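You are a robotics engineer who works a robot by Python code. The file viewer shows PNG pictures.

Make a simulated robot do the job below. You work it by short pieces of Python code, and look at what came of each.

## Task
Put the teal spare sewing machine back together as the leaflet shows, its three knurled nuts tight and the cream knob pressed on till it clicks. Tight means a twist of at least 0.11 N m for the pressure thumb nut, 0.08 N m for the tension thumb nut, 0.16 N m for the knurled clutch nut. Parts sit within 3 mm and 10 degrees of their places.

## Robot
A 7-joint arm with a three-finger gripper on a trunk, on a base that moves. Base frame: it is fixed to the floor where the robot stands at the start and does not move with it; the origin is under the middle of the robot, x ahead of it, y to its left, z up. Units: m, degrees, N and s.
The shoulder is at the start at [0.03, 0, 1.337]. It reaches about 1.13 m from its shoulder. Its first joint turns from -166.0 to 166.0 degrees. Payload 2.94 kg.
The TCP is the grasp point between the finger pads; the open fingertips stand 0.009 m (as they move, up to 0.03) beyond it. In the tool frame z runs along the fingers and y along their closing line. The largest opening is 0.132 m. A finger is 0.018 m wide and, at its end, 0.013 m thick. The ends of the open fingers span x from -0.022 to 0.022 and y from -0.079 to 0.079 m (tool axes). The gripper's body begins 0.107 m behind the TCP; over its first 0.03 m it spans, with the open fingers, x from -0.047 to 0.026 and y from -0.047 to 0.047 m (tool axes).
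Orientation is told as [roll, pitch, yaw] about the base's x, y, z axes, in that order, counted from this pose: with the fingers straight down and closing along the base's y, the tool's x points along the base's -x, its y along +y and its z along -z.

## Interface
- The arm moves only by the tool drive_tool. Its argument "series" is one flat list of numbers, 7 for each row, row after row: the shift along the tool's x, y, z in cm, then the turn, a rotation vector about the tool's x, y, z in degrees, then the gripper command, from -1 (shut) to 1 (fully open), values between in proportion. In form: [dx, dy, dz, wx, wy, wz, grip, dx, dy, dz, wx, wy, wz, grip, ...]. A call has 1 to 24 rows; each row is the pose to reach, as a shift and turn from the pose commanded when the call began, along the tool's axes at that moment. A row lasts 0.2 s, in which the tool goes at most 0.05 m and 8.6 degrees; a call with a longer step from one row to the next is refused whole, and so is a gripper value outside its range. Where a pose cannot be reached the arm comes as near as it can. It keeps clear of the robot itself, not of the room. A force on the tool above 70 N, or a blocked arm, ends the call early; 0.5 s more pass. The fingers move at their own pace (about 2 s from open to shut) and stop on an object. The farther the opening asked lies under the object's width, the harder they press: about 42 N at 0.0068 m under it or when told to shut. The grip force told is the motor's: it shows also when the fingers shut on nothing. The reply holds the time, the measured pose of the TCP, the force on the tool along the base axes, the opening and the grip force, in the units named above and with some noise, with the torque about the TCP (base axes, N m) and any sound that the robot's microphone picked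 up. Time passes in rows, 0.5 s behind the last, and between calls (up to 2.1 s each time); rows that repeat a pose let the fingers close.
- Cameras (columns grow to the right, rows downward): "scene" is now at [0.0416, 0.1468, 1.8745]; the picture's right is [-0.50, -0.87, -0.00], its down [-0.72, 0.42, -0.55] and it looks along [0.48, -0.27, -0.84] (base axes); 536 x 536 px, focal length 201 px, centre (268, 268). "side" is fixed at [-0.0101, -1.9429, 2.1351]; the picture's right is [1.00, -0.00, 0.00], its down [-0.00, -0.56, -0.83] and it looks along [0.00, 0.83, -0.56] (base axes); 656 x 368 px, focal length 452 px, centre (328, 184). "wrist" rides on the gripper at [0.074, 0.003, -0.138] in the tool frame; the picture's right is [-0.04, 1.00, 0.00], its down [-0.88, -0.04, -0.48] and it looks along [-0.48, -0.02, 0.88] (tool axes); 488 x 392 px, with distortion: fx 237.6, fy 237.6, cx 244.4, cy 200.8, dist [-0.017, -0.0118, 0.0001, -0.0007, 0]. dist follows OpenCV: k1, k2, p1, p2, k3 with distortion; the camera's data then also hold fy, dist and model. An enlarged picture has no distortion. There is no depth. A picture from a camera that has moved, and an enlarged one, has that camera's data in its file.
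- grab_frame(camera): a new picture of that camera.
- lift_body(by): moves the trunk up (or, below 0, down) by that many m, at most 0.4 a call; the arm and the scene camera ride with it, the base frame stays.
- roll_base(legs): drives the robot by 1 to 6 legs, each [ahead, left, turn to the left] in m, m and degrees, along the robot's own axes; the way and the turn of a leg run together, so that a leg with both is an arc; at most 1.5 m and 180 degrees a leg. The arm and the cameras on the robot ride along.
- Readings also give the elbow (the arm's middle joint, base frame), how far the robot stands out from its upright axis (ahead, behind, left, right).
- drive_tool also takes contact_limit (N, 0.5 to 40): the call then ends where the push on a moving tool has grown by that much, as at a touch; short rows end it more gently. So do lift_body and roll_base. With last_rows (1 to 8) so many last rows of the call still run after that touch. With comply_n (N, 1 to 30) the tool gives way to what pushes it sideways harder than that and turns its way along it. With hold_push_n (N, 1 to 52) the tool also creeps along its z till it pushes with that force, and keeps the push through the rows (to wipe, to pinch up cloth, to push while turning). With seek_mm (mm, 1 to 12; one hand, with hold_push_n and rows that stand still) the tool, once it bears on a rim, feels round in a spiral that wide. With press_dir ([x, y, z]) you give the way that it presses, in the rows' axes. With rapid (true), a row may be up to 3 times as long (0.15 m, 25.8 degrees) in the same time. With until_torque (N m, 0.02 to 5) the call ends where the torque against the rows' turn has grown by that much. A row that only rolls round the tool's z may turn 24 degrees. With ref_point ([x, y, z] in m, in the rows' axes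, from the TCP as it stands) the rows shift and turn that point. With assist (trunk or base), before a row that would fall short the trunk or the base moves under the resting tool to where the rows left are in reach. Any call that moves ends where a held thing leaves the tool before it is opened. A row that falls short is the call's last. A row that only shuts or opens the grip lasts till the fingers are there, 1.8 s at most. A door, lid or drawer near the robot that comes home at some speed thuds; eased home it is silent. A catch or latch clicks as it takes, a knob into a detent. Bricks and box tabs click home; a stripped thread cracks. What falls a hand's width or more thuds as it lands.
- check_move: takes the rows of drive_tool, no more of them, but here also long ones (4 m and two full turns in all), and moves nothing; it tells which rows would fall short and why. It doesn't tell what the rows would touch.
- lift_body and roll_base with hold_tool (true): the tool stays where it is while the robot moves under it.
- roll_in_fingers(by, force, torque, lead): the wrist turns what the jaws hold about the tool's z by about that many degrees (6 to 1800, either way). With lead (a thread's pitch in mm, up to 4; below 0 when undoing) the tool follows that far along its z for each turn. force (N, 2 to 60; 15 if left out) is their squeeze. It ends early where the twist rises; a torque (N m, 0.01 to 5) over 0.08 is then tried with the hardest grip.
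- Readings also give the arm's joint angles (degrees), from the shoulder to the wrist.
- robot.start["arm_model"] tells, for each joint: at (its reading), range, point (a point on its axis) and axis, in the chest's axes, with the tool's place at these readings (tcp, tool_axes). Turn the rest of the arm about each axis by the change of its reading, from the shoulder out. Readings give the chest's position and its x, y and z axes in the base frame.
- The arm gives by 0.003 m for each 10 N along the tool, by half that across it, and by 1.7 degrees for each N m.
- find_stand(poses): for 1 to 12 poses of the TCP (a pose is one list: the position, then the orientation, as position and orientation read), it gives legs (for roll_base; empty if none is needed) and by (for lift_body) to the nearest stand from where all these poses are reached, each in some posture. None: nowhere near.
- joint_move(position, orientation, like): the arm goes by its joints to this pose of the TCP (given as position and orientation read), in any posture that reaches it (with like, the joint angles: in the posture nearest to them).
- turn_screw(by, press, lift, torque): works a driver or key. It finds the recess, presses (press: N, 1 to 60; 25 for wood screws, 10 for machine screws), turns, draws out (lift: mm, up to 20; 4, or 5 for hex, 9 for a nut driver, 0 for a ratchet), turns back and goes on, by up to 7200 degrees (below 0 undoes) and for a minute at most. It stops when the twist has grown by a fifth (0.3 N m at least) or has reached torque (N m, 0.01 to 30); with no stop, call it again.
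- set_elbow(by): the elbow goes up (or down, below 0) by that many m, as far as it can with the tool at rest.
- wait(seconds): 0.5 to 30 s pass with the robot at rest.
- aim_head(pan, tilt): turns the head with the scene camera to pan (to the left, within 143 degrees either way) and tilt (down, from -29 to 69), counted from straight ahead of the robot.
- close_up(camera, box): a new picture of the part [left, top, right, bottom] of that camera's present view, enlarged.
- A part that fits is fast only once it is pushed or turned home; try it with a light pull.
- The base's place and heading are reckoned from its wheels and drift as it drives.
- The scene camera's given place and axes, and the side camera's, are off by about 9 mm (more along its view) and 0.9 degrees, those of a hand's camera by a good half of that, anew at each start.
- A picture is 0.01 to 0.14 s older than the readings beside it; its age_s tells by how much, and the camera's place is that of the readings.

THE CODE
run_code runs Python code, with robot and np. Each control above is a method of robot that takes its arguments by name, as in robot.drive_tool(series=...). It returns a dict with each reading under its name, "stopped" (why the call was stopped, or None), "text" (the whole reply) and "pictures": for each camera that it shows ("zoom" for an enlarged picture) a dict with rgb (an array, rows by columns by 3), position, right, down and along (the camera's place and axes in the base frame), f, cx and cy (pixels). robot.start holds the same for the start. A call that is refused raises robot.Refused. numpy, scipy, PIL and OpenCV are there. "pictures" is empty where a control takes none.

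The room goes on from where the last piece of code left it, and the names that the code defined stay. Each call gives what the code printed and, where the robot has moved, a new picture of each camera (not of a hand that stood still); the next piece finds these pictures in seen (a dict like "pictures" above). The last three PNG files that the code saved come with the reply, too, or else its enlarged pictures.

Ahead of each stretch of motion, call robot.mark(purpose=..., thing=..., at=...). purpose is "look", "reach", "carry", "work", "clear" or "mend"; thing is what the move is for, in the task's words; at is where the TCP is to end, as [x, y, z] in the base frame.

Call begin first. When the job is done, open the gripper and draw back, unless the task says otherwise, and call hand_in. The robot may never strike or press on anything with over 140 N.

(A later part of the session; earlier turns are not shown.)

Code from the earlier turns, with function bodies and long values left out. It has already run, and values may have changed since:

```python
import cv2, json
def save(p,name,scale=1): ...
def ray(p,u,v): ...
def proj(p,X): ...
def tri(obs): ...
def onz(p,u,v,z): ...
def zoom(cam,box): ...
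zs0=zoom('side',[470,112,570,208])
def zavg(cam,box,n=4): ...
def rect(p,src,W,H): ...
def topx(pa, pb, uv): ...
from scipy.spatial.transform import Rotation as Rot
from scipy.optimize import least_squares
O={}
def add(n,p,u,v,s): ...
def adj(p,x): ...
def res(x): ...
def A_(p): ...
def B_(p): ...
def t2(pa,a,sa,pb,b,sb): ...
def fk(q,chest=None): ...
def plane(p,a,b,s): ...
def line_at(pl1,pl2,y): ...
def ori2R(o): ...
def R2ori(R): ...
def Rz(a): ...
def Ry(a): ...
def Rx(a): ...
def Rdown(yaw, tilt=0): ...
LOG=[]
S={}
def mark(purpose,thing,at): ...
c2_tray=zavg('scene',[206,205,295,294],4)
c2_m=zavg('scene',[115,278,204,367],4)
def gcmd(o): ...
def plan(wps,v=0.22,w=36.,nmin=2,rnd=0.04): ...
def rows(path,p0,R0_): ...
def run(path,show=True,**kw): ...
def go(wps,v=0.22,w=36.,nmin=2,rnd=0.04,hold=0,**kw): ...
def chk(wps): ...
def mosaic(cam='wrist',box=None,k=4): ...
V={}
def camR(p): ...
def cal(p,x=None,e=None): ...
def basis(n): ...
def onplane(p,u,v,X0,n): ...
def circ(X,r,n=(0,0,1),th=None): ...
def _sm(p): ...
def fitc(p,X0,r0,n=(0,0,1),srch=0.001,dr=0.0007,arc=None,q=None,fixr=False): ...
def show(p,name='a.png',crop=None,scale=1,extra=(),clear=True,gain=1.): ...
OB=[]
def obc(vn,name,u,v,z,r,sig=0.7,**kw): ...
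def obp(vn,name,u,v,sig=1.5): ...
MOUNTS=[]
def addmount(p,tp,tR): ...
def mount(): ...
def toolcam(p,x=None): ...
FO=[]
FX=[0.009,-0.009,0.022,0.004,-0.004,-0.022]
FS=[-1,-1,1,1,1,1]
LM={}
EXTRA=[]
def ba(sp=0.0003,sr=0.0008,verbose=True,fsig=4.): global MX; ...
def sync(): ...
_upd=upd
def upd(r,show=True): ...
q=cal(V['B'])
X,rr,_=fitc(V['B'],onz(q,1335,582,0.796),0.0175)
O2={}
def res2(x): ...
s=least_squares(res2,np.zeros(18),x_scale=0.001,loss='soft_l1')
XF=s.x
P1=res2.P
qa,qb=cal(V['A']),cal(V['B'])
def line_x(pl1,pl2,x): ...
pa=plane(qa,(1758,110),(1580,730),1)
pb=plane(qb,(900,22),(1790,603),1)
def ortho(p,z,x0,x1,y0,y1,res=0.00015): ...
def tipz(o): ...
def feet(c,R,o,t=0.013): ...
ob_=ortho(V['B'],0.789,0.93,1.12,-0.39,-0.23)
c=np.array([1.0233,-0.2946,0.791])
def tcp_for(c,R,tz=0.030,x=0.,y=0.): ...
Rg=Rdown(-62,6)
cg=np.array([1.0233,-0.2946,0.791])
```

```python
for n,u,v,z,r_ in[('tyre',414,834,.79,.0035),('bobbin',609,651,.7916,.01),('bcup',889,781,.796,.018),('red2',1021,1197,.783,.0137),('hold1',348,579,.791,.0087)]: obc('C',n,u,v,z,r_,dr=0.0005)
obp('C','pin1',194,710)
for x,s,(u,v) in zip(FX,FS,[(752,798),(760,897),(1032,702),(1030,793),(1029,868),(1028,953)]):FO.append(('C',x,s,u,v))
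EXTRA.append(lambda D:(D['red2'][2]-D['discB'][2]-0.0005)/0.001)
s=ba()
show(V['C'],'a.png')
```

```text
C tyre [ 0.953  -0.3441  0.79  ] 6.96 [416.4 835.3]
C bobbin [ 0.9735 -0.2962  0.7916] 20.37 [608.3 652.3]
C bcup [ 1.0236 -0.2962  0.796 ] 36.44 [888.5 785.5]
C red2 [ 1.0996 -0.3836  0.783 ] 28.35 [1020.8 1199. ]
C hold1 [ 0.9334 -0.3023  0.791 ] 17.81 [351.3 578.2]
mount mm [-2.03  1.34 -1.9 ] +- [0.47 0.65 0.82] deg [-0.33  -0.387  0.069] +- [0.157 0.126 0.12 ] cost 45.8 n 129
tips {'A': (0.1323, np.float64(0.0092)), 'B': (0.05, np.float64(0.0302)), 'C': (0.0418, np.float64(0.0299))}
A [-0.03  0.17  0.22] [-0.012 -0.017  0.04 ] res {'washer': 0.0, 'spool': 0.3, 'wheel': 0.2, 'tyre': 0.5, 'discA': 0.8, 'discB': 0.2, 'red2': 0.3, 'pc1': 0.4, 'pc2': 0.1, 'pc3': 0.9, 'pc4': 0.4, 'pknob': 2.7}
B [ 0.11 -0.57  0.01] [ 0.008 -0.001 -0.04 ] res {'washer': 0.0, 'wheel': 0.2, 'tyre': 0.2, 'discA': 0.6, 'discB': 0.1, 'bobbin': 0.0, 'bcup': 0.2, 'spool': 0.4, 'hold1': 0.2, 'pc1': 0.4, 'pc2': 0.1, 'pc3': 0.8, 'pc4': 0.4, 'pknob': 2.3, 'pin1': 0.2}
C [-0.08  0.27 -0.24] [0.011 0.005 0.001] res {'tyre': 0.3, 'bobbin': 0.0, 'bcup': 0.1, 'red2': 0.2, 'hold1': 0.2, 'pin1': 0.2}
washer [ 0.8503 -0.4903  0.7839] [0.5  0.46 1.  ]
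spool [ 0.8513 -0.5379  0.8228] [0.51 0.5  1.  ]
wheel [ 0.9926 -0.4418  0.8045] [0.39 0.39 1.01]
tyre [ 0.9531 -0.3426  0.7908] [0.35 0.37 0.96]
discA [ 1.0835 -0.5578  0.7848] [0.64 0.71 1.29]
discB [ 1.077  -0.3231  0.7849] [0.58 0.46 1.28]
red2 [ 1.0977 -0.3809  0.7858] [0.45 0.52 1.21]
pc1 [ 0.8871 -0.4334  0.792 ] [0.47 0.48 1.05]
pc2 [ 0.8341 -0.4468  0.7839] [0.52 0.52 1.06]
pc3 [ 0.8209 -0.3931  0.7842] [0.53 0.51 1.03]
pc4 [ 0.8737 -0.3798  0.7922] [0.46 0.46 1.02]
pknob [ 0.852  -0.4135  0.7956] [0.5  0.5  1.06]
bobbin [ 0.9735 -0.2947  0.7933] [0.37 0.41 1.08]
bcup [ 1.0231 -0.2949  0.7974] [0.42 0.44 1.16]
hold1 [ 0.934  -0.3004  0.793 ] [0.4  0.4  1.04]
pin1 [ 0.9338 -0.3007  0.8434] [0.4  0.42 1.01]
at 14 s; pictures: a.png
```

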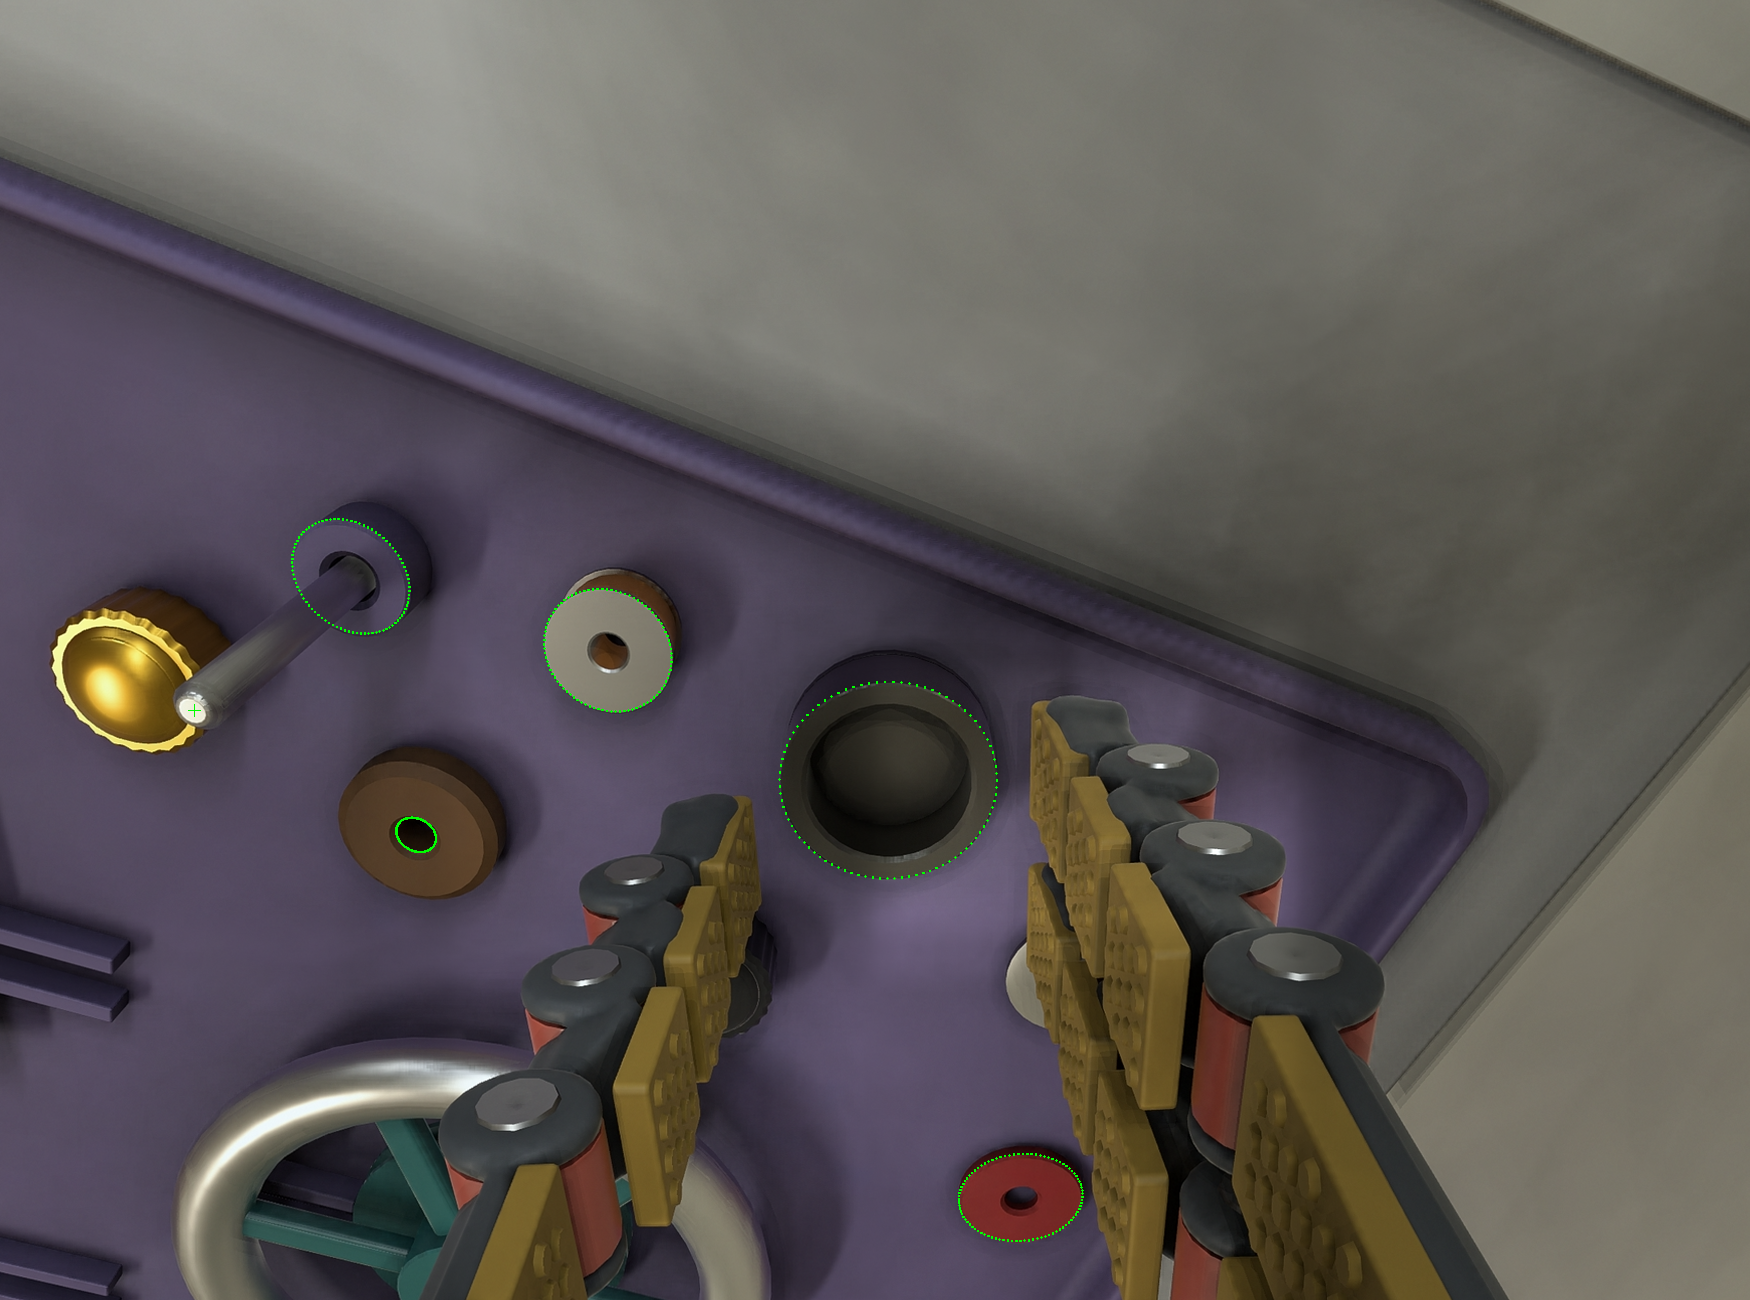

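```python
p=mosaic('wrist',[200,120,290,200],5)
print(p['position'],V['C']['position'],p['along'],V['C']['along'])
X,rr,_=fitc(p,LM['bcup'],0.018);print(X,rr*2)
X,rr,_=fitc(V['C'],LM['bcup'],0.018,q=cal(V['C'],e=np.zeros(6)));print(X,rr*2)
print(robot.grab_frame(camera='wrist')['pictures']['wrist']['age_s'],seen['wrist']['position'],seen['wrist']['age_s'])
for l in LOG:print(l['time'],l['position'],l['chest position'],l['robot x, y, heading'],fk(l['joint angles'])[1]@np.array(l['chest axes'])+l['chest position'])
for m in MOUNTS:print(m[0],Rot.from_matrix(m[1]).as_rotvec(degrees=True))
```

```text
[ 0.9853 -0.214   0.9737] [ 0.9853 -0.214   0.9737] [ 0.2419 -0.5102 -0.8253] [ 0.2419 -0.5102 -0.8253]
[ 1.0232 -0.2953  0.7974] 0.03611933333333333
[ 1.0232 -0.2953  0.7974] 0.036159666666666666
0.02 [ 0.9853 -0.214   0.9737] 0.02
2.4 [0.538, -0.7581, 1.127] [0.275, -0.3144, 1.3357] [0.2689, -0.3082, -0.1] [ 0.535  -0.7561  1.1284]
5.7 [0.5368, -0.7581, 0.9165] [0.2709, -0.3101, 1.1284] [0.2684, -0.3077, -0.1] [ 0.534  -0.7556  0.9201]
9.5 [0.8794, -0.4615, 0.9308] [0.2737, -0.3072, 1.128] [0.2685, -0.3077, -0.1] [ 0.8758 -0.4579  0.9341]
12.5 [0.9695, -0.3478, 0.8857] [0.2754, -0.3054, 1.1274] [0.2684, -0.3077, -0.1] [ 0.9679 -0.3437  0.888 ]
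14.3 [1.022, -0.2912, 0.8447] [0.2752, -0.3066, 1.1277] [0.2684, -0.3077, -0.1] [ 1.0198 -0.2904  0.8466]
[ 0.0731  0.0031 -0.1381] [-22.0288 -22.8582  90.3572]
[ 0.0738  0.0033 -0.1375] [-21.9693 -22.75    90.5462]
[ 0.074   0.0035 -0.1377] [-21.8813 -22.9094  90.3176]
[ 0.0753  0.0024 -0.1374] [-21.8297 -22.8717  90.4145]
[ 0.0714  0.003  -0.1372] [-21.8788 -22.8472  90.3574]
at 14 s; pictures: 136_zoom.png, 137_zoom.png
```

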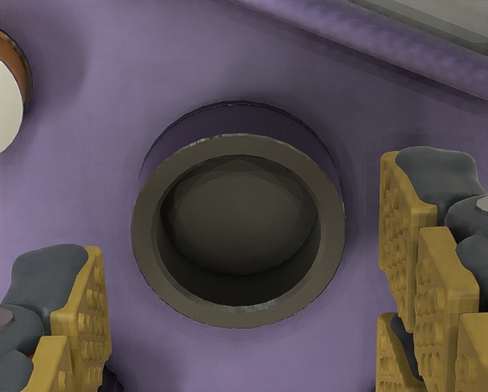

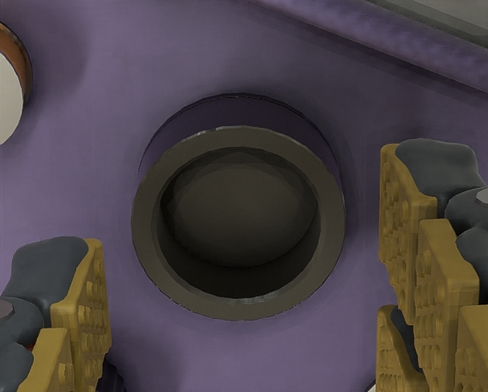

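```python
_t,_C=mount();MT=(np.array([0.0739,0.0030,-0.1377]),_C)
def mount(): return MT
s=ba(verbose=False,sp=0.0004)
def grip(o,n=1,**kw):
    r=robot.drive_tool(series=[0,0,0,0,0,0,gcmd(o)]*n,**kw);S['g']=o;return upd(r)
def tip(tz=0.030): return S['p']+S['R']@[0,0,tz]
sync()
X,rr,_=fitc(V['C'],LM['bcup'],0.018,q=cal(V['C'],e=np.zeros(6)));print(X,rr*2,tip())
cg=X-[0,0,0.005]
go([(tcp_for(cg,Rg),Rg)],v=0.04,contact_limit=4)
print(tip()-cg)
p=mosaic('wrist',[195,125,300,215],6);V['D']=p
X2,rr,_=fitc(p,X,0.018);print(X2,rr*2,'in tool',S['R'].T@(X2-S['p']))
show(p,'a.png',scale=1.5)
```

```text
mount mm [-1.81  1.75 -1.75] +- [0.48 0.65 0.82] deg [-0.277 -0.438  0.057] +- [0.159 0.134 0.13 ] cost 44.1 n 129
tips {'A': (0.1323, np.float64(0.0091)), 'B': (0.05, np.float64(0.0302)), 'C': (0.0418, np.float64(0.03))}
[ 1.0234 -0.2955  0.7974] 0.036159666666666666 [ 1.0244 -0.2962  0.8146]
t 16.1 p [1.0217, -0.2918, 0.8218] o [-0.2, -6.0, -62.0] F [-0.9, 0.0, -0.1] T [-0.03, 0.01, -0.02] open 0.0418 gf 0.0 stop None ["joints allow a turn about the tool's z of: [100.0, -240.0]"]
   err mm [-1.2  0.5 -1.8] deg [-0.13  0.31 -0.03] q [-3.3 41.9 26.1 64.3 -7.7 45.4 70.5] elbow [0.6686, -0.2894, 1.3381]
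[-0.0014  0.0004 -0.0018]
[ 1.0222 -0.2948  0.7974] 0.03598404761904762 in tool [-0.0006  0.0003  0.0232]
at 16 s; pictures: scene, wrist, side, a.png
```

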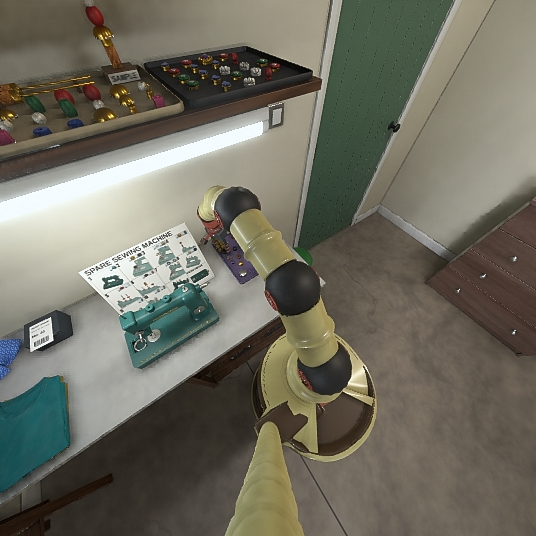

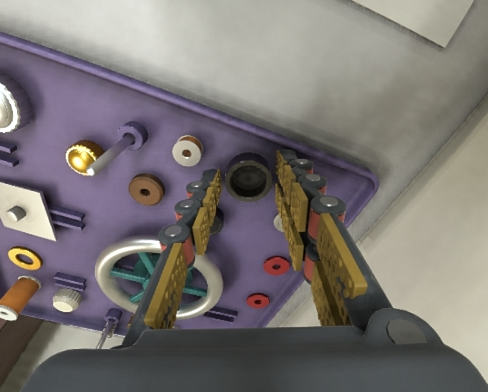

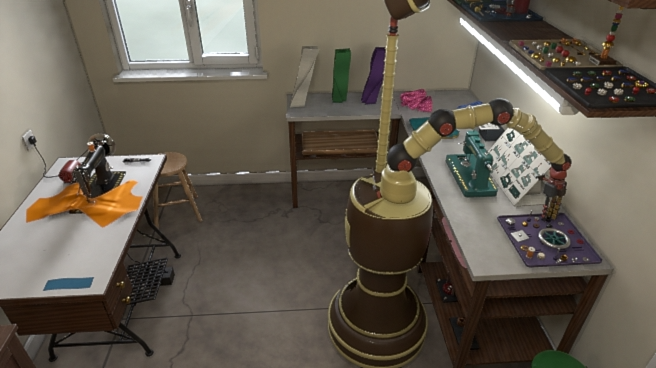

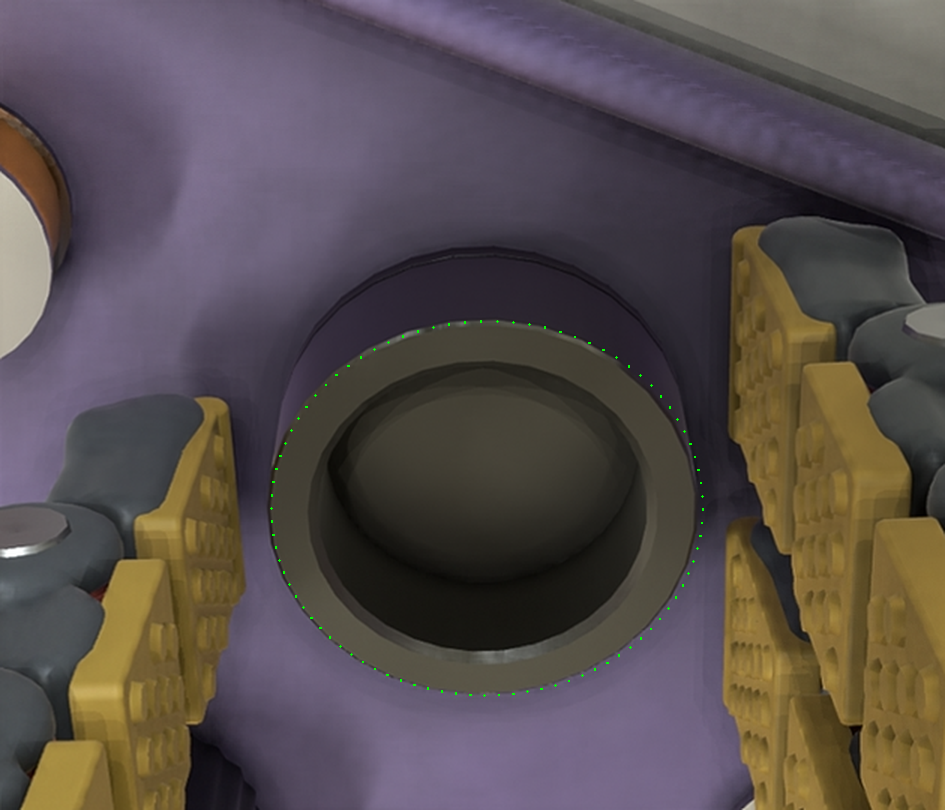

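```python
ta=zoom('wrist',[195,125,195+488/6,125+392/6]);tb=zoom('wrist',[219,150,219+488/6,150+392/6]);tc=zoom('wrist',[219.4,150.3,219.4+488/6,150.3+392/6])
for t in(ta,tb,tc):print(t['f'],t['cx'],t['cy'])
def gray(a):return cv2.cvtColor(a,cv2.COLOR_RGB2GRAY).astype(np.float32)
for t in(tb,tc):
    M=np.array([[1,0,ta['cx']-t['cx']],[0,1,ta['cy']-t['cy']]]);w_=cv2.warpAffine(gray(t['rgb']),M,(488,392))
    print(cv2.phaseCorrelate(gray(ta['rgb'])[160:390,155:485].copy(),w_[160:390,155:485].copy(),cv2.createHanningWindow((330,230),cv2.CV_32F)))
grip(0.0325,2)
p=mosaic('wrist',[195,125,300,215],6);V['E']=p
X2,rr,_=fitc(p,X2,0.018);print(X2,rr*2,'in tool',S['R'].T@(X2-S['p']))
show(p,'a.png',scale=1.5)
```

```text
1420.7 296.2 454.5
1420.7 152.2 304.6
1422.7 149.7 302.8
((0.11499764069995422, 0.01947234834644007), 0.8472007189856635)
((0.11546680666066322, -0.2869513215410393), 0.8693921393818326)
t 17.4 p [1.0221, -0.2916, 0.8219] o [0.1, -6.1, -62.0] F [1.1, -0.2, 1.7] T [0.06, -0.05, 0.02] open 0.0355 gf 12.3 stop None ['mean force: [0.23, 0.07, 0.75]', "joints allow a turn about the tool's z of: [100.0, -240.0]"]
[ 1.0234 -0.2939  0.7974] 0.036133571428571425 in tool [-0.0006  0.      0.0243]
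at 17 s; pictures: scene, wrist, side, a.png
```

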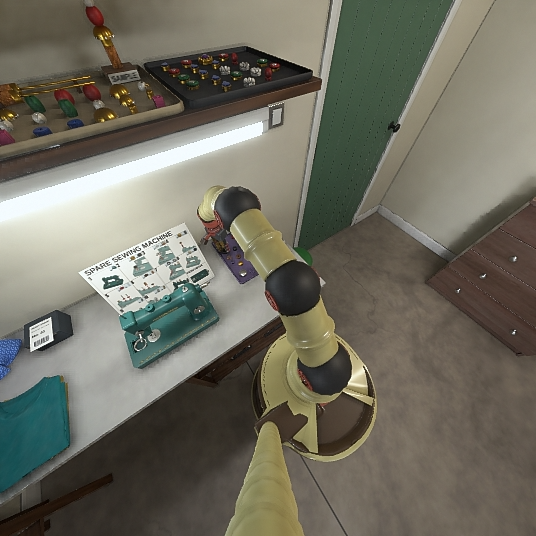

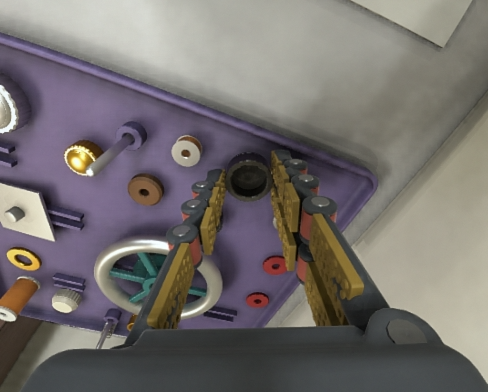

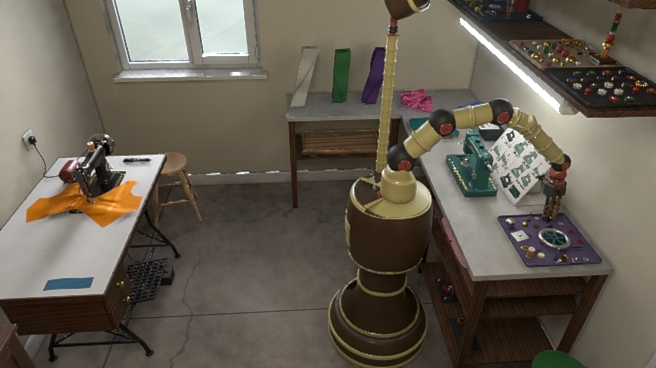

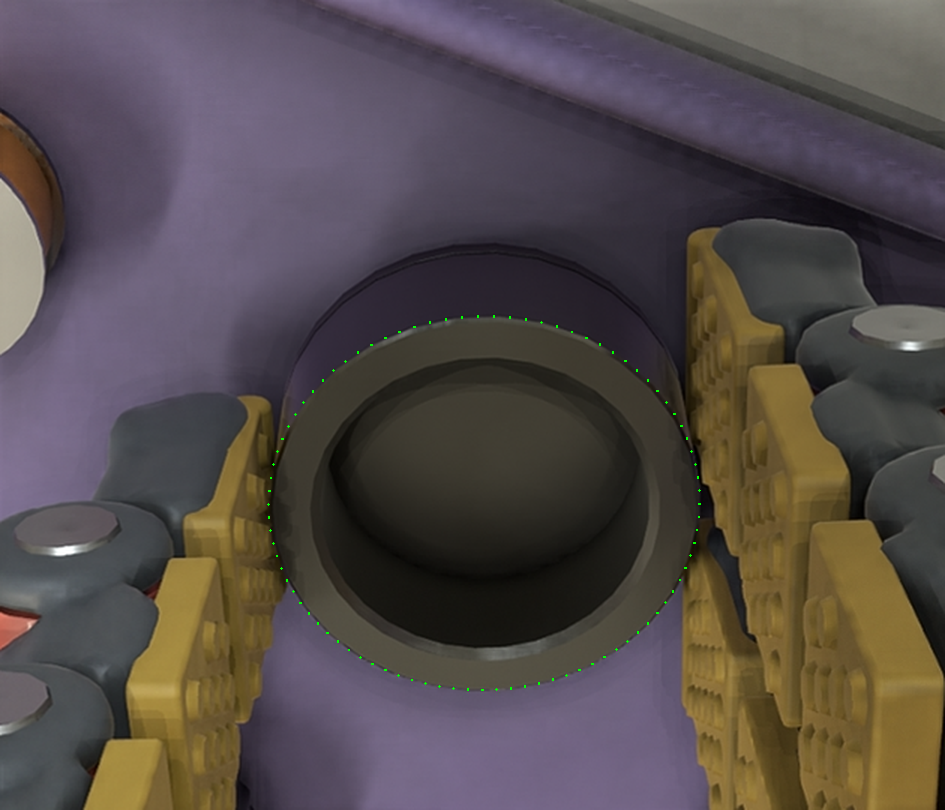

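```python
S['var']=0.0004**2;S['vr']=0.001**2
def upd(r,show=True,expect=None,dist=0.):
    old=(S['p'].copy(),S['R'].copy())
    _upd(r,False)
    if show:
        extra=[l for l in r['text'].split('\n') if not l.startswith(('time','position','orientation','contact_force','ft_torque','opening','grasp_force','joint angles','elbow','trunk travel','robot x','stands out','chest','head pan','joints allow'))]
        print('t',r['time'],'p',r['position'],'o',r['orientation'],'F',r['contact_force'],'T',r['ft_torque'],'open',r['opening'],'gf',r['grasp_force'],'stop',r['stopped'],extra)
    p=robot.grab_frame(camera='wrist')['pictures']['wrist'];addmount(p,S['p'],S['R']);t,C=mount()
    Rc=camR(p)@C.T;pc=p['position']-Rc@t
    pm=(S['p']+pc)/2;Rm=Rot.from_matrix([S['R'],Rc]).mean().as_matrix();vm=0.00045**2;vrm=0.0012**2
    S['pm']=pm
    if expect is not None and np.linalg.norm(expect[0]-pm)<0.0022+0.004*dist:
        v=S['var']+(0.00012+0.006*dist)**2;k=v/(v+vm);S['p']=expect[0]+k*(pm-expect[0]);S['var']=v*(1-k)
        v=S['vr']+(0.0003+0.02*dist)**2;k=v/(v+vrm);S['R']=Rot.from_rotvec(k*Rot.from_matrix(Rm@expect[1].T).as_rotvec()).as_matrix()@expect[1];S['vr']=v*(1-k)
    else: S['p']=pm;S['R']=Rm;S['var']=vm;S['vr']=vrm
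    return r
def run(path,show=True,**kw):
    p0,R0_=S['p'],S['R']
    nch=int(np.ceil(len(path)/24));sz=int(np.ceil(len(path)/nch))
    for i in range(0,len(path),sz):
        ch=path[i:i+sz]
        r=robot.drive_tool(series=rows(ch,p0,R0_),**kw);S['g']=ch[-1][2]
        dist=np.linalg.norm(ch[-1][0]-p0)+0.2*Rot.from_matrix(ch[-1][1]@R0_.T).magnitude()
        free=not r['stopped'] and not any(k in kw for k in('hold_push_n','comply_n'))
        upd(r,show,(ch[-1][0],ch[-1][1]) if free else None,dist)
        p0,R0_=ch[-1][0],ch[-1][1]
        if r['stopped']: break
    if show: print('   meas err mm',np.round((S['pm']-path[-1][0])*1000,1),'deg',np.round(Rot.from_matrix(S['R']@path[-1][1].T).as_rotvec(degrees=True),2),'q',S['q'],'elbow',r['elbow'])
    return r
def grip(o,n=1,**kw):
    r=robot.drive_tool(series=[0,0,0,0,0,0,gcmd(o)]*n,**kw);S['g']=o;return upd(r,True,(S['p'],S['R']),0)
_mosaic=mosaic
def mosaic(cam='wrist',box=None,k=5):
    p=_mosaic(cam,box,k)
    if cam=='wrist':
        t,C=mount();C=S['R']@C;p.update(position=S['p']+S['R']@t,right=C[:,0],down=C[:,1],along=C[:,2])
    return p
S['p']=np.array([1.0218,-0.2921,0.8220])
# calibration observations from this pose too
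V['E2']=mosaic('wrist',[50,100,310,325],5)
def auto(vn,L,srch=0.002):
    p=V[vn]
    for n,r_ in L:
        X,rr,uv=fitc(p,LM[n],r_,srch=srch,dr=0.0003);OB.append((vn,n,uv[0],uv[1],0.7));print(vn,n,((X-LM[n])*1000).round(1),round(rr*2000,2))
auto('E2',[('tyre',.00345),('bobbin',.0101),('red2',.014),('hold1',.0088)])
X,rr,uv=fitc(V['E2'],P1['red1']+[0,0,0.0025],.014,srch=0.004,dr=0.0004);OB.append(('E2','red1',*uv,0.7))
show(V['E2'],'a.png')
Rm_=Rdown(-87,6)
mark('carry','black hook cup',[0.741,0.208,0.85])
go([([1.018,-0.30,0.875],Rg),([0.80,-0.35,0.94],Rdown(-68,6)),([0.61,-0.2,0.96],Rdown(-76,6)),([0.61,0.17,0.97],Rm_)],v=0.24,rnd=0.12,hold=1)
V['F']=mosaic('wrist',[200,0,488,300],5);save(V['F'],'b.png')
```

```text
E2 tyre [-0.8 -0.8  0. ] 6.96
E2 bobbin [-0.6 -0.6  0. ] 20.29
E2 red2 [-0.1 -1.1  0. ] 28.13
E2 hold1 [-0.8 -0.7  0. ] 17.71
t 22.3 p [0.6065, 0.1685, 0.9681] o [0.2, -6.0, -86.9] F [0.0, -0.1, -1.2] T [0.02, -0.02, -0.02] open 0.0355 gf 12.1 stop None []
   meas err mm [-3.3 -2.3 -1.6] deg [-0.   -0.18  0.07] q [-58.9  14.   30.9  85.5  -4.3  54.2 148.4] elbow [0.4223, -0.0995, 1.4748]
at 22 s; pictures: scene, wrist, side, a.png, b.png
```

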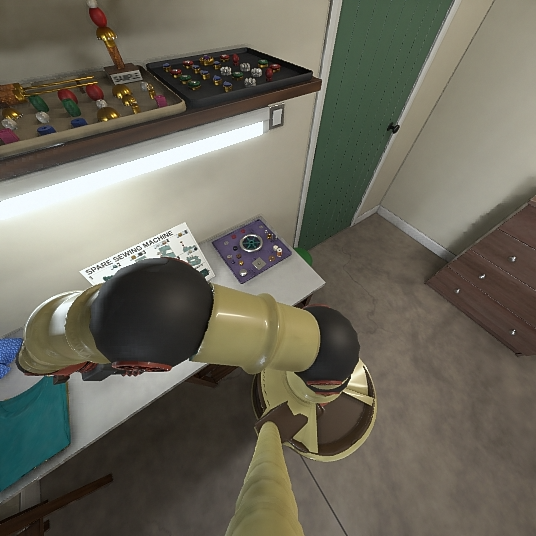

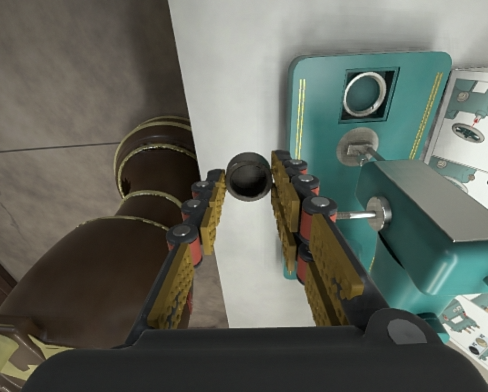

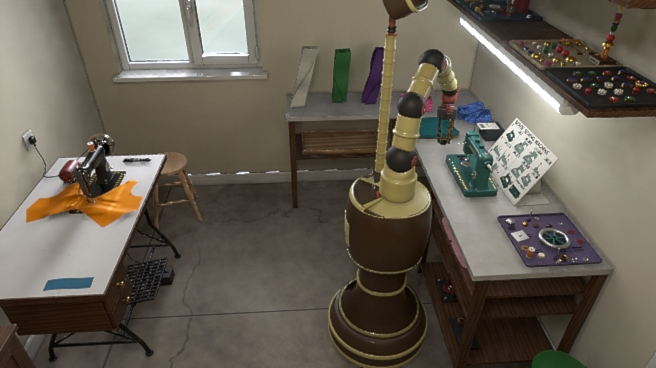

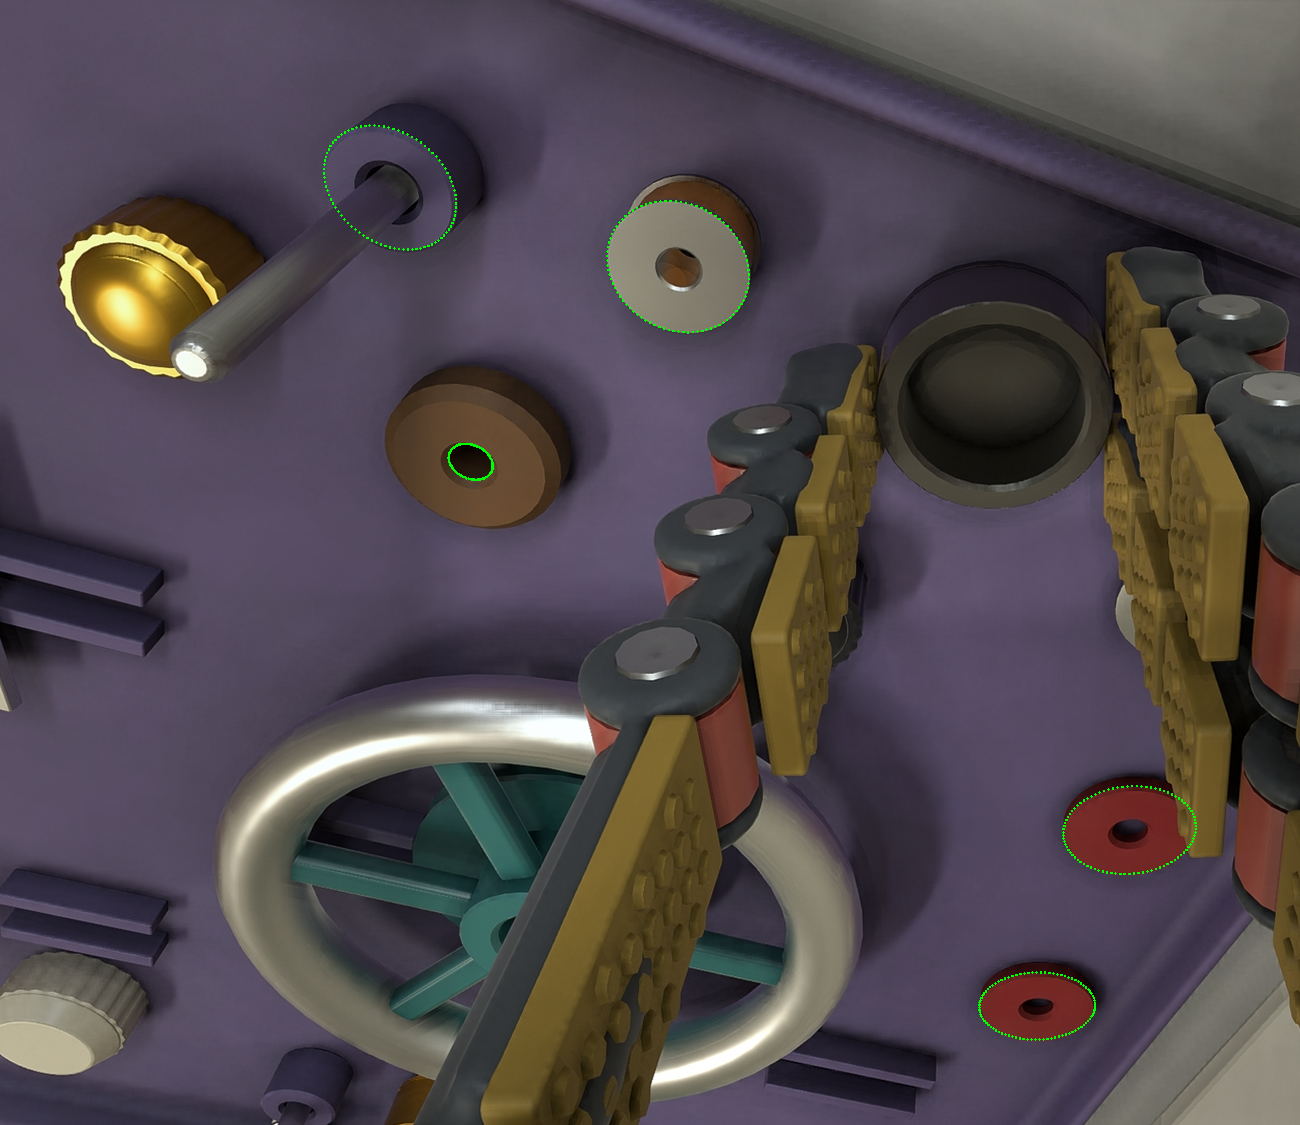

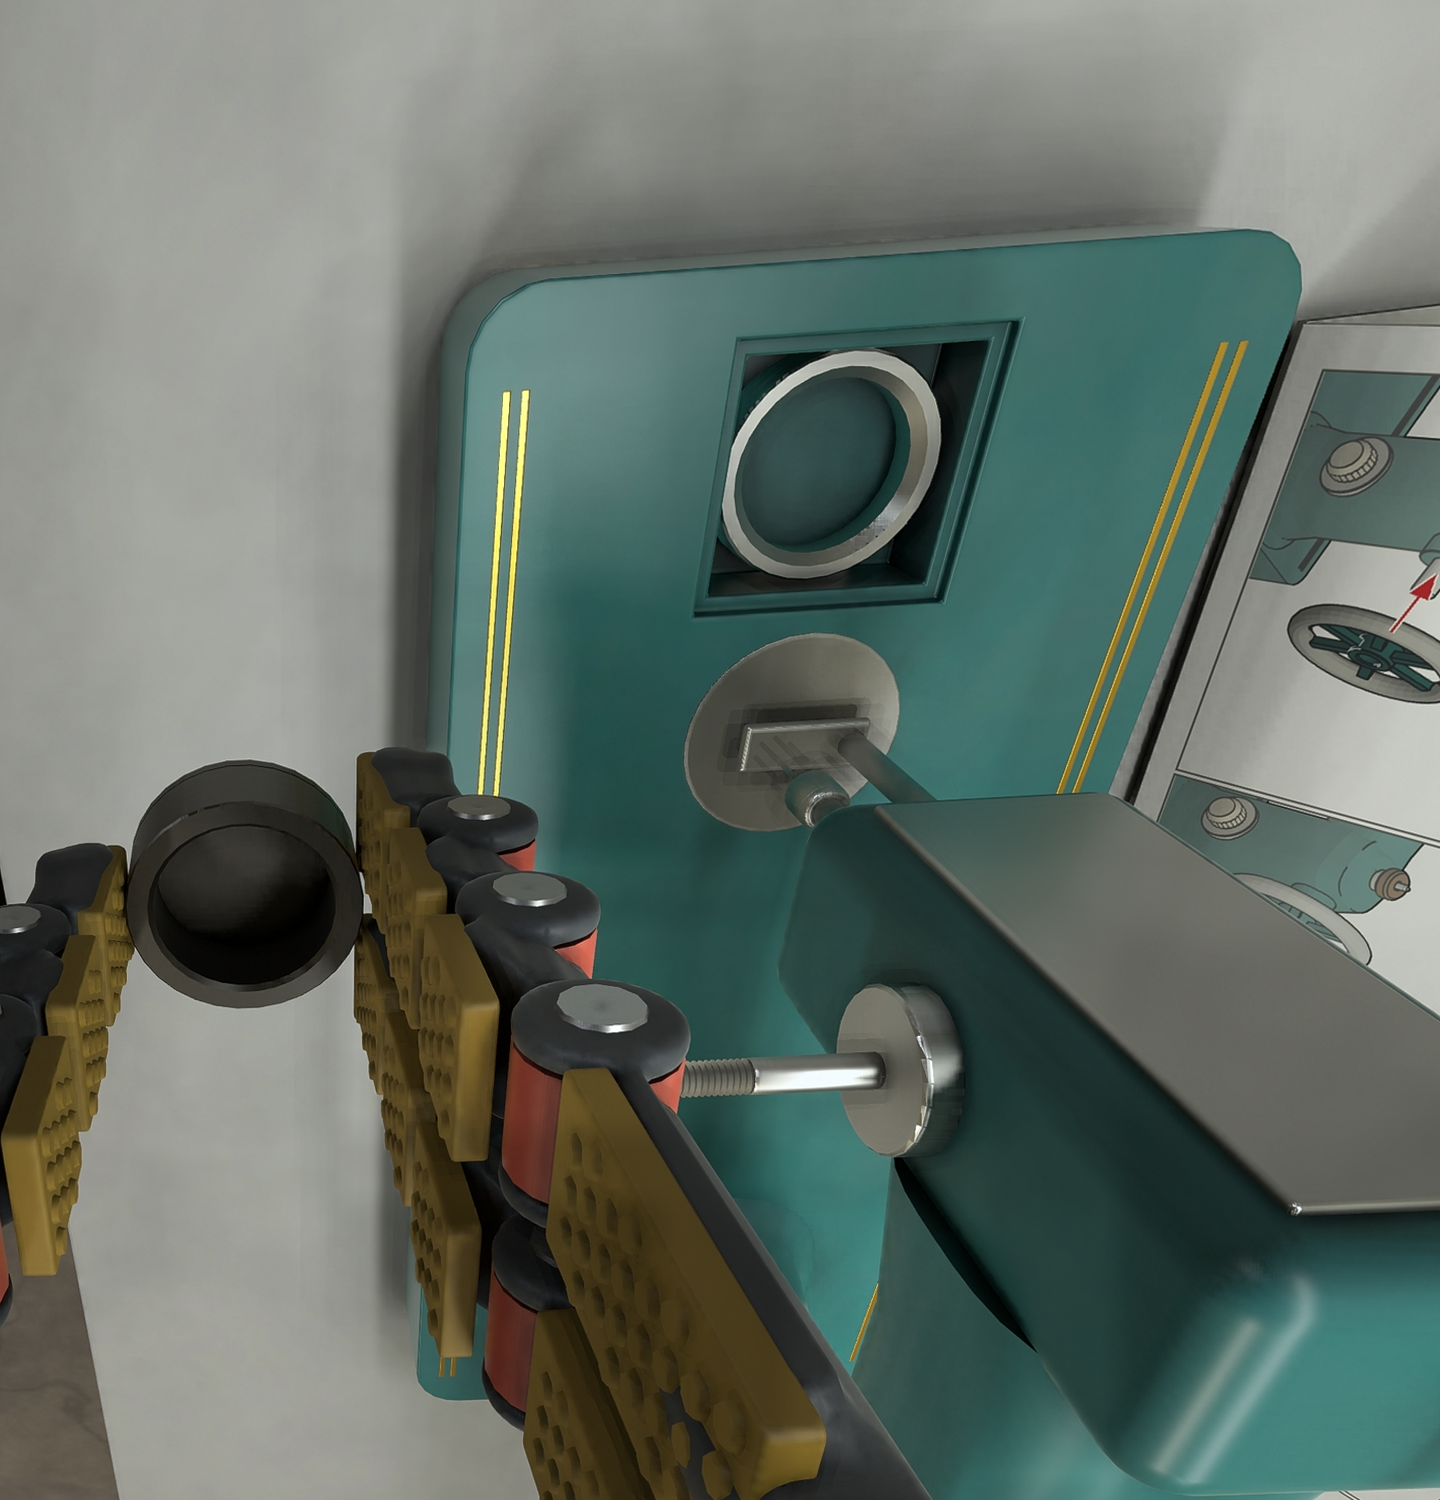

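```python
go([([0.65,0.235,0.95],Rm_),([0.739,0.228,0.875],Rm_)],v=0.18,rnd=0.06,hold=1)
V['G']=mosaic('wrist',[130,90,370,335],5);save(V['G'],'a.png')
```

```text
t 24.6 p [0.7395, 0.231, 0.8764] o [-0.1, -5.8, -87.0] F [-0.2, 0.5, -0.7] T [-0.02, 0.0, 0.0] open 0.0355 gf 12.0 stop None []
   meas err mm [0.7 2.3 1.2] deg [ 0.23  0.12 -0.  ] q [-52.2  37.6  26.   64.   -4.5  56.5 141.6] elbow [0.5176, -0.027, 1.3668]
at 25 s; pictures: scene, wrist, side, a.png
```

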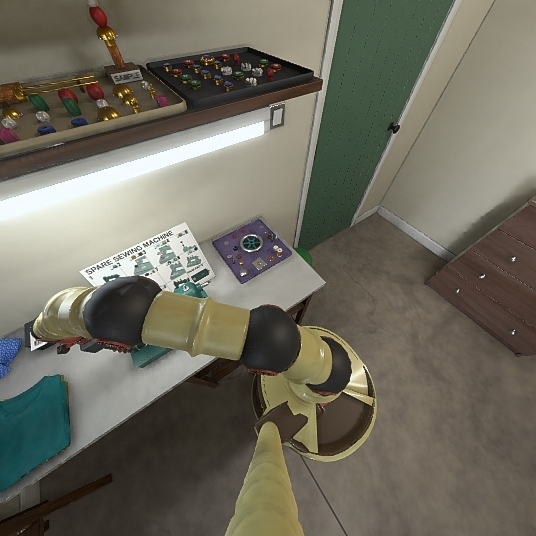

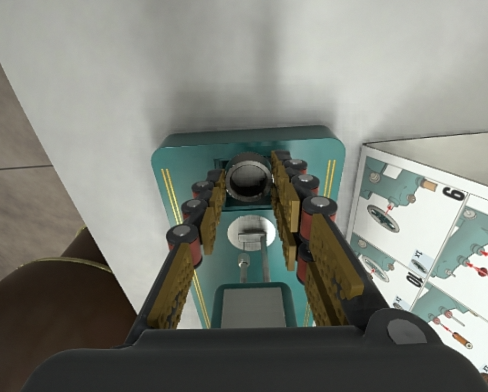

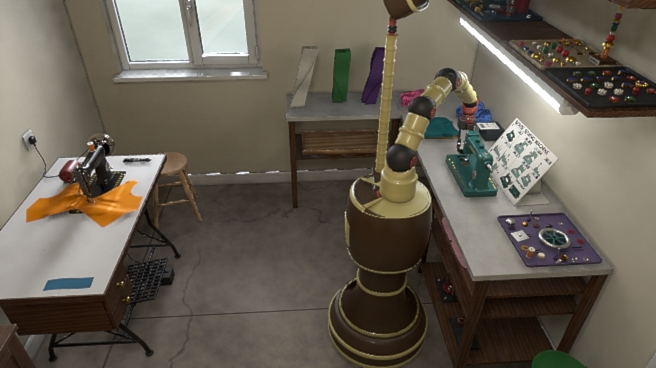

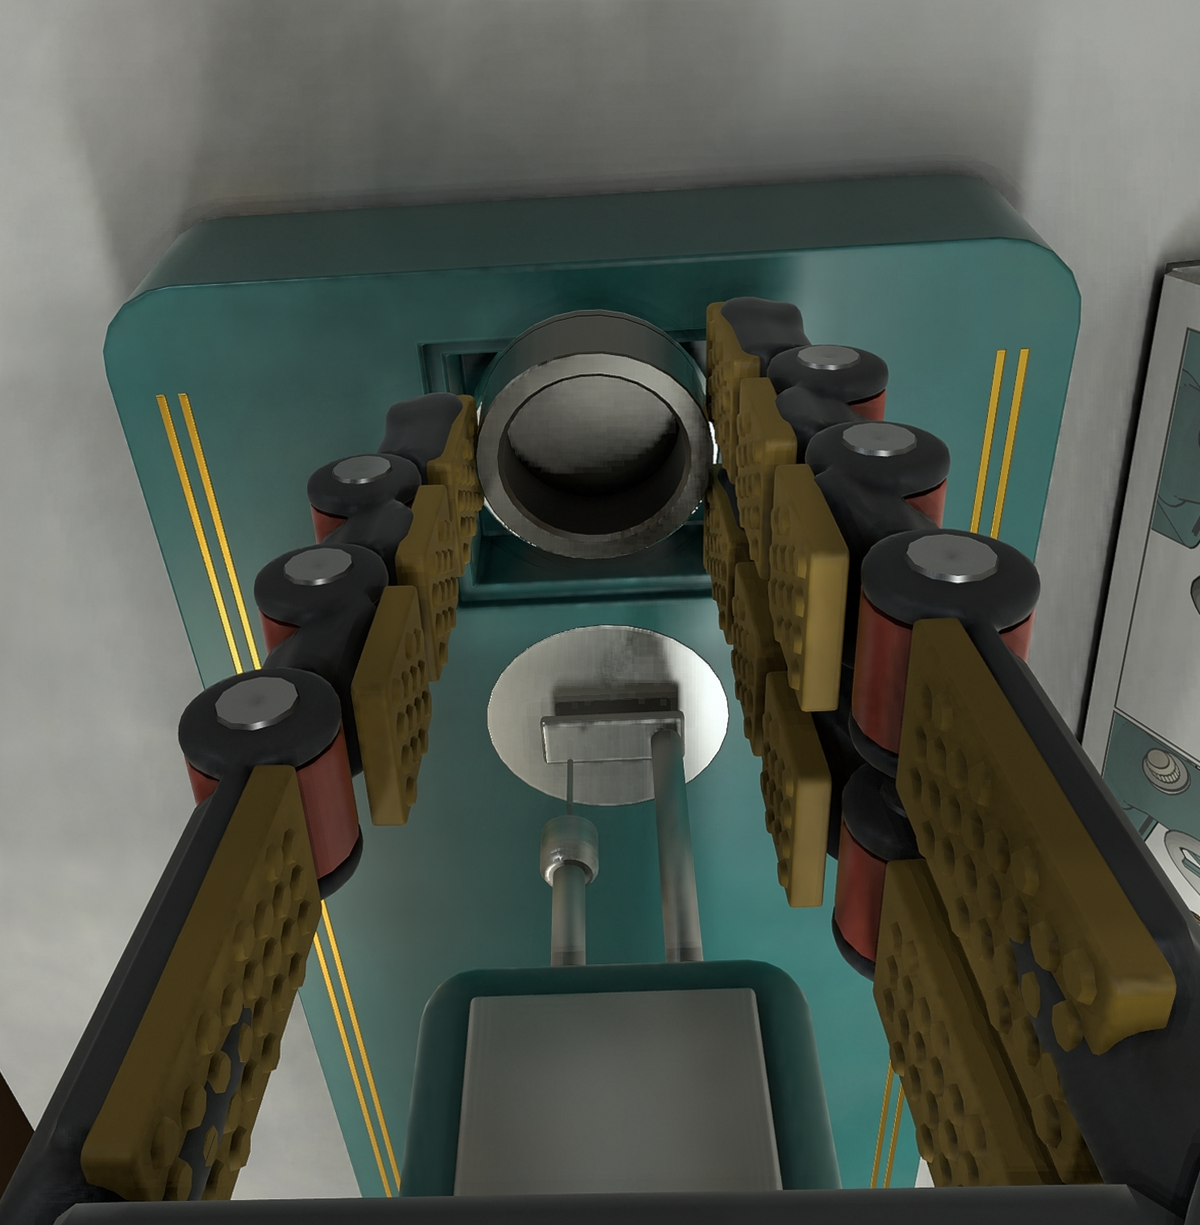

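```python
for n,a,b in[('g1',(507,391),(160,395)),('g2',(526,390),(183,394)),('g3',(1224,342),(1001,350)),('g4',(1244,341),(1024,349)),('hFL',(737,338),(417,344)),('fp1',(877,810),(471,997)),('fp2',(1109,794),(754,989))]:
    obp('F',n,*a);obp('G',n,*b)
obc('F','nplate',793,732,0.818,0.023,srch=0.002,dr=0.001);obc('G','nplate',608,715,0.818,0.023,srch=0.002,dr=0.001)
EXTRA.append(lambda D:np.array([D[k][2]-D['g1'][2] for k in('g2','g3','g4','hFL')])/0.0003)
EXTRA.append(lambda D:(D['fp1'][2]-D['fp2'][2])/0.0003)
s=ba(sp=0.0006,sr=0.0012)
zb_=LM['hFL'][2];qf=cal(V['F'])
H4=np.array([onz(qf,u,v,zb_) for u,v in[(737,338),(1024,318),(943,603),(693,617)]]);print(H4,H4.mean(0),np.linalg.norm(H4-np.roll(H4,1,0),axis=1))
ux=LM['g4']-LM['g1'];print('yaw',np.degrees(np.arctan2(ux[1],ux[0])))
for z in(0.808,0.810,0.812,0.814):
    X,rr,_=fitc(V['F'],onz(qf,832,464,z),0.0222,srch=0.002,dr=0.001);print(z,X,rr*2)
print('fp top',onplane(qf,1295,1212,LM['fp1'],np.cross(ux,[0,0,1])))
show(V['F'],'a.png',crop=(640,280,1080,880),scale=2);show(V['G'],'b.png')
```

```text
F nplate [0.7446 0.1432 0.818 ] 48.58 [784.9 731.5]
G nplate [0.7459 0.1437 0.818 ] 48.61 [614.6 719.3]
mount mm [-1.67  1.75 -1.78] +- [0.49 0.68 0.82] deg [-0.266 -0.473 -0.104] +- [0.173 0.14  0.129] cost 76.0 n 196
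tips {'A': (0.1323, np.float64(0.0091)), 'B': (0.05, np.float64(0.0303)), 'C': (0.0418, np.float64(0.0301))}
A [0.13 0.31 0.59] [-0.003 -0.023  0.049] res {'washer': 0.1, 'spool': 0.4, 'wheel': 0.2, 'tyre': 0.2, 'discA': 0.1, 'discB': 0.1, 'red1': 0.3, 'red2': 0.1, 'pc1': 0.3, 'pc2': 0.1, 'pc3': 0.9, 'pc4': 0.6, 'pknob': 2.5}
B [ 0.01 -0.73  0.16] [ 0.005 -0.015 -0.053] res {'washer': 0.1, 'wheel': 0.2, 'tyre': 0.1, 'discA': 0.1, 'discB': 0.1, 'bobbin': 0.0, 'bcup': 0.1, 'spool': 0.4, 'hold1': 0.2, 'pc1': 0.3, 'pc2': 0.1, 'pc3': 0.8, 'pc4': 0.5, 'pknob': 2.2, 'pin1': 0.2}
C [-0.38  0.2  -0.16] [ 0.005  0.016 -0.004] res {'tyre': 0.1, 'bobbin': 0.2, 'bcup': 0.1, 'red2': 0.1, 'hold1': 0.1, 'pin1': 0.2}
E2 [ 0.23  0.12 -0.59] [0.017 0.002 0.004] res {'tyre': 0.2, 'bobbin': 0.2, 'red2': 0.1, 'hold1': 0.1, 'red1': 0.2}
F [-0.43  0.4  -0.36] [-0.05  -0.012  0.016] res {'g1': 1.0, 'g2': 0.8, 'g3': 0.7, 'g4': 1.0, 'hFL': 0.8, 'fp1': 3.5, 'fp2': 0.7, 'nplate': 7.4}
G [ 0.43 -0.4   0.36] [0.053 0.047 0.001] res {'g1': 0.8, 'g2': 0.8, 'g3': 0.5, 'g4': 0.8, 'hFL': 0.8, 'fp1': 2.6, 'fp2': 0.6, 'nplate': 2.6}
washer [ 0.8505 -0.4904  0.785 ] [0.66 0.7  1.11]
spool [ 0.8516 -0.5378  0.8238] [0.69 0.79 1.08]
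wheel [ 0.9924 -0.4417  0.8051] [0.53 0.57 1.1 ]
tyre [ 0.9529 -0.3429  0.7914] [0.43 0.45 1.05]
discA [ 1.0835 -0.5575  0.7854] [0.84 0.97 1.39]
discB [ 1.0763 -0.3232  0.7854] [0.71 0.54 1.38]
red1 [ 1.1087 -0.4459  0.7862] [0.69 0.75 1.36]
red2 [ 1.0973 -0.3808  0.786 ] [0.61 0.64 1.29]
pc1 [ 0.8871 -0.4336  0.7928] [0.58 0.63 1.14]
pc2 [ 0.8342 -0.4471  0.785 ] [0.65 0.7  1.17]
pc3 [ 0.821  -0.3936  0.7852] [0.63 0.66 1.15]
pc4 [ 0.8736 -0.3802  0.793 ] [0.55 0.58 1.12]
pknob [ 0.852  -0.4137  0.7965] [0.6  0.65 1.16]
bobbin [ 0.9733 -0.295   0.7935] [0.45 0.47 1.13]
bcup [ 1.0228 -0.2952  0.7975] [0.53 0.5  1.23]
hold1 [ 0.9338 -0.3008  0.7935] [0.47 0.47 1.09]
pin1 [ 0.9337 -0.3011  0.8438] [0.47 0.5  1.08]
g1 [0.6633 0.2196 0.8181] [0.57 0.79 1.67]
g2 [0.6674 0.2198 0.8181] [0.56 0.79 1.68]
g3 [0.8111 0.2298 0.8182] [1.01 0.84 1.7 ]
g4 [0.8151 0.23   0.8182] [1.04 0.85 1.7 ]
hFL [0.7098 0.2298 0.8181] [0.6  0.76 1.68]
fp1 [0.7228 0.1624 0.9005] [0.61 1.01 1.33]
fp2 [0.7643 0.1654 0.9005] [0.75 0.99 1.32]
nplate [0.7462 0.1409 0.8148] [0.74 1.31 1.83]
[[0.7098 0.2297 0.8181]
 [0.768  0.2337 0.8181]
 [0.7718 0.1759 0.8181]
 [0.7141 0.1722 0.8181]] [0.7409 0.2029 0.8181] [0.0577 0.0584 0.058  0.0578]
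yaw 3.922702009610566
0.808 [0.7414 0.2026 0.808 ] 0.042236410256410256
0.81 [0.7421 0.2027 0.81  ] 0.04490307692307693
0.812 [0.7411 0.2032 0.812 ] 0.044563589743589746
0.814 [0.7385 0.2037 0.814 ] 0.04701487179487179
fp top [0.7225 0.1624 1.0043]
at 25 s; pictures: a.png, b.png
```

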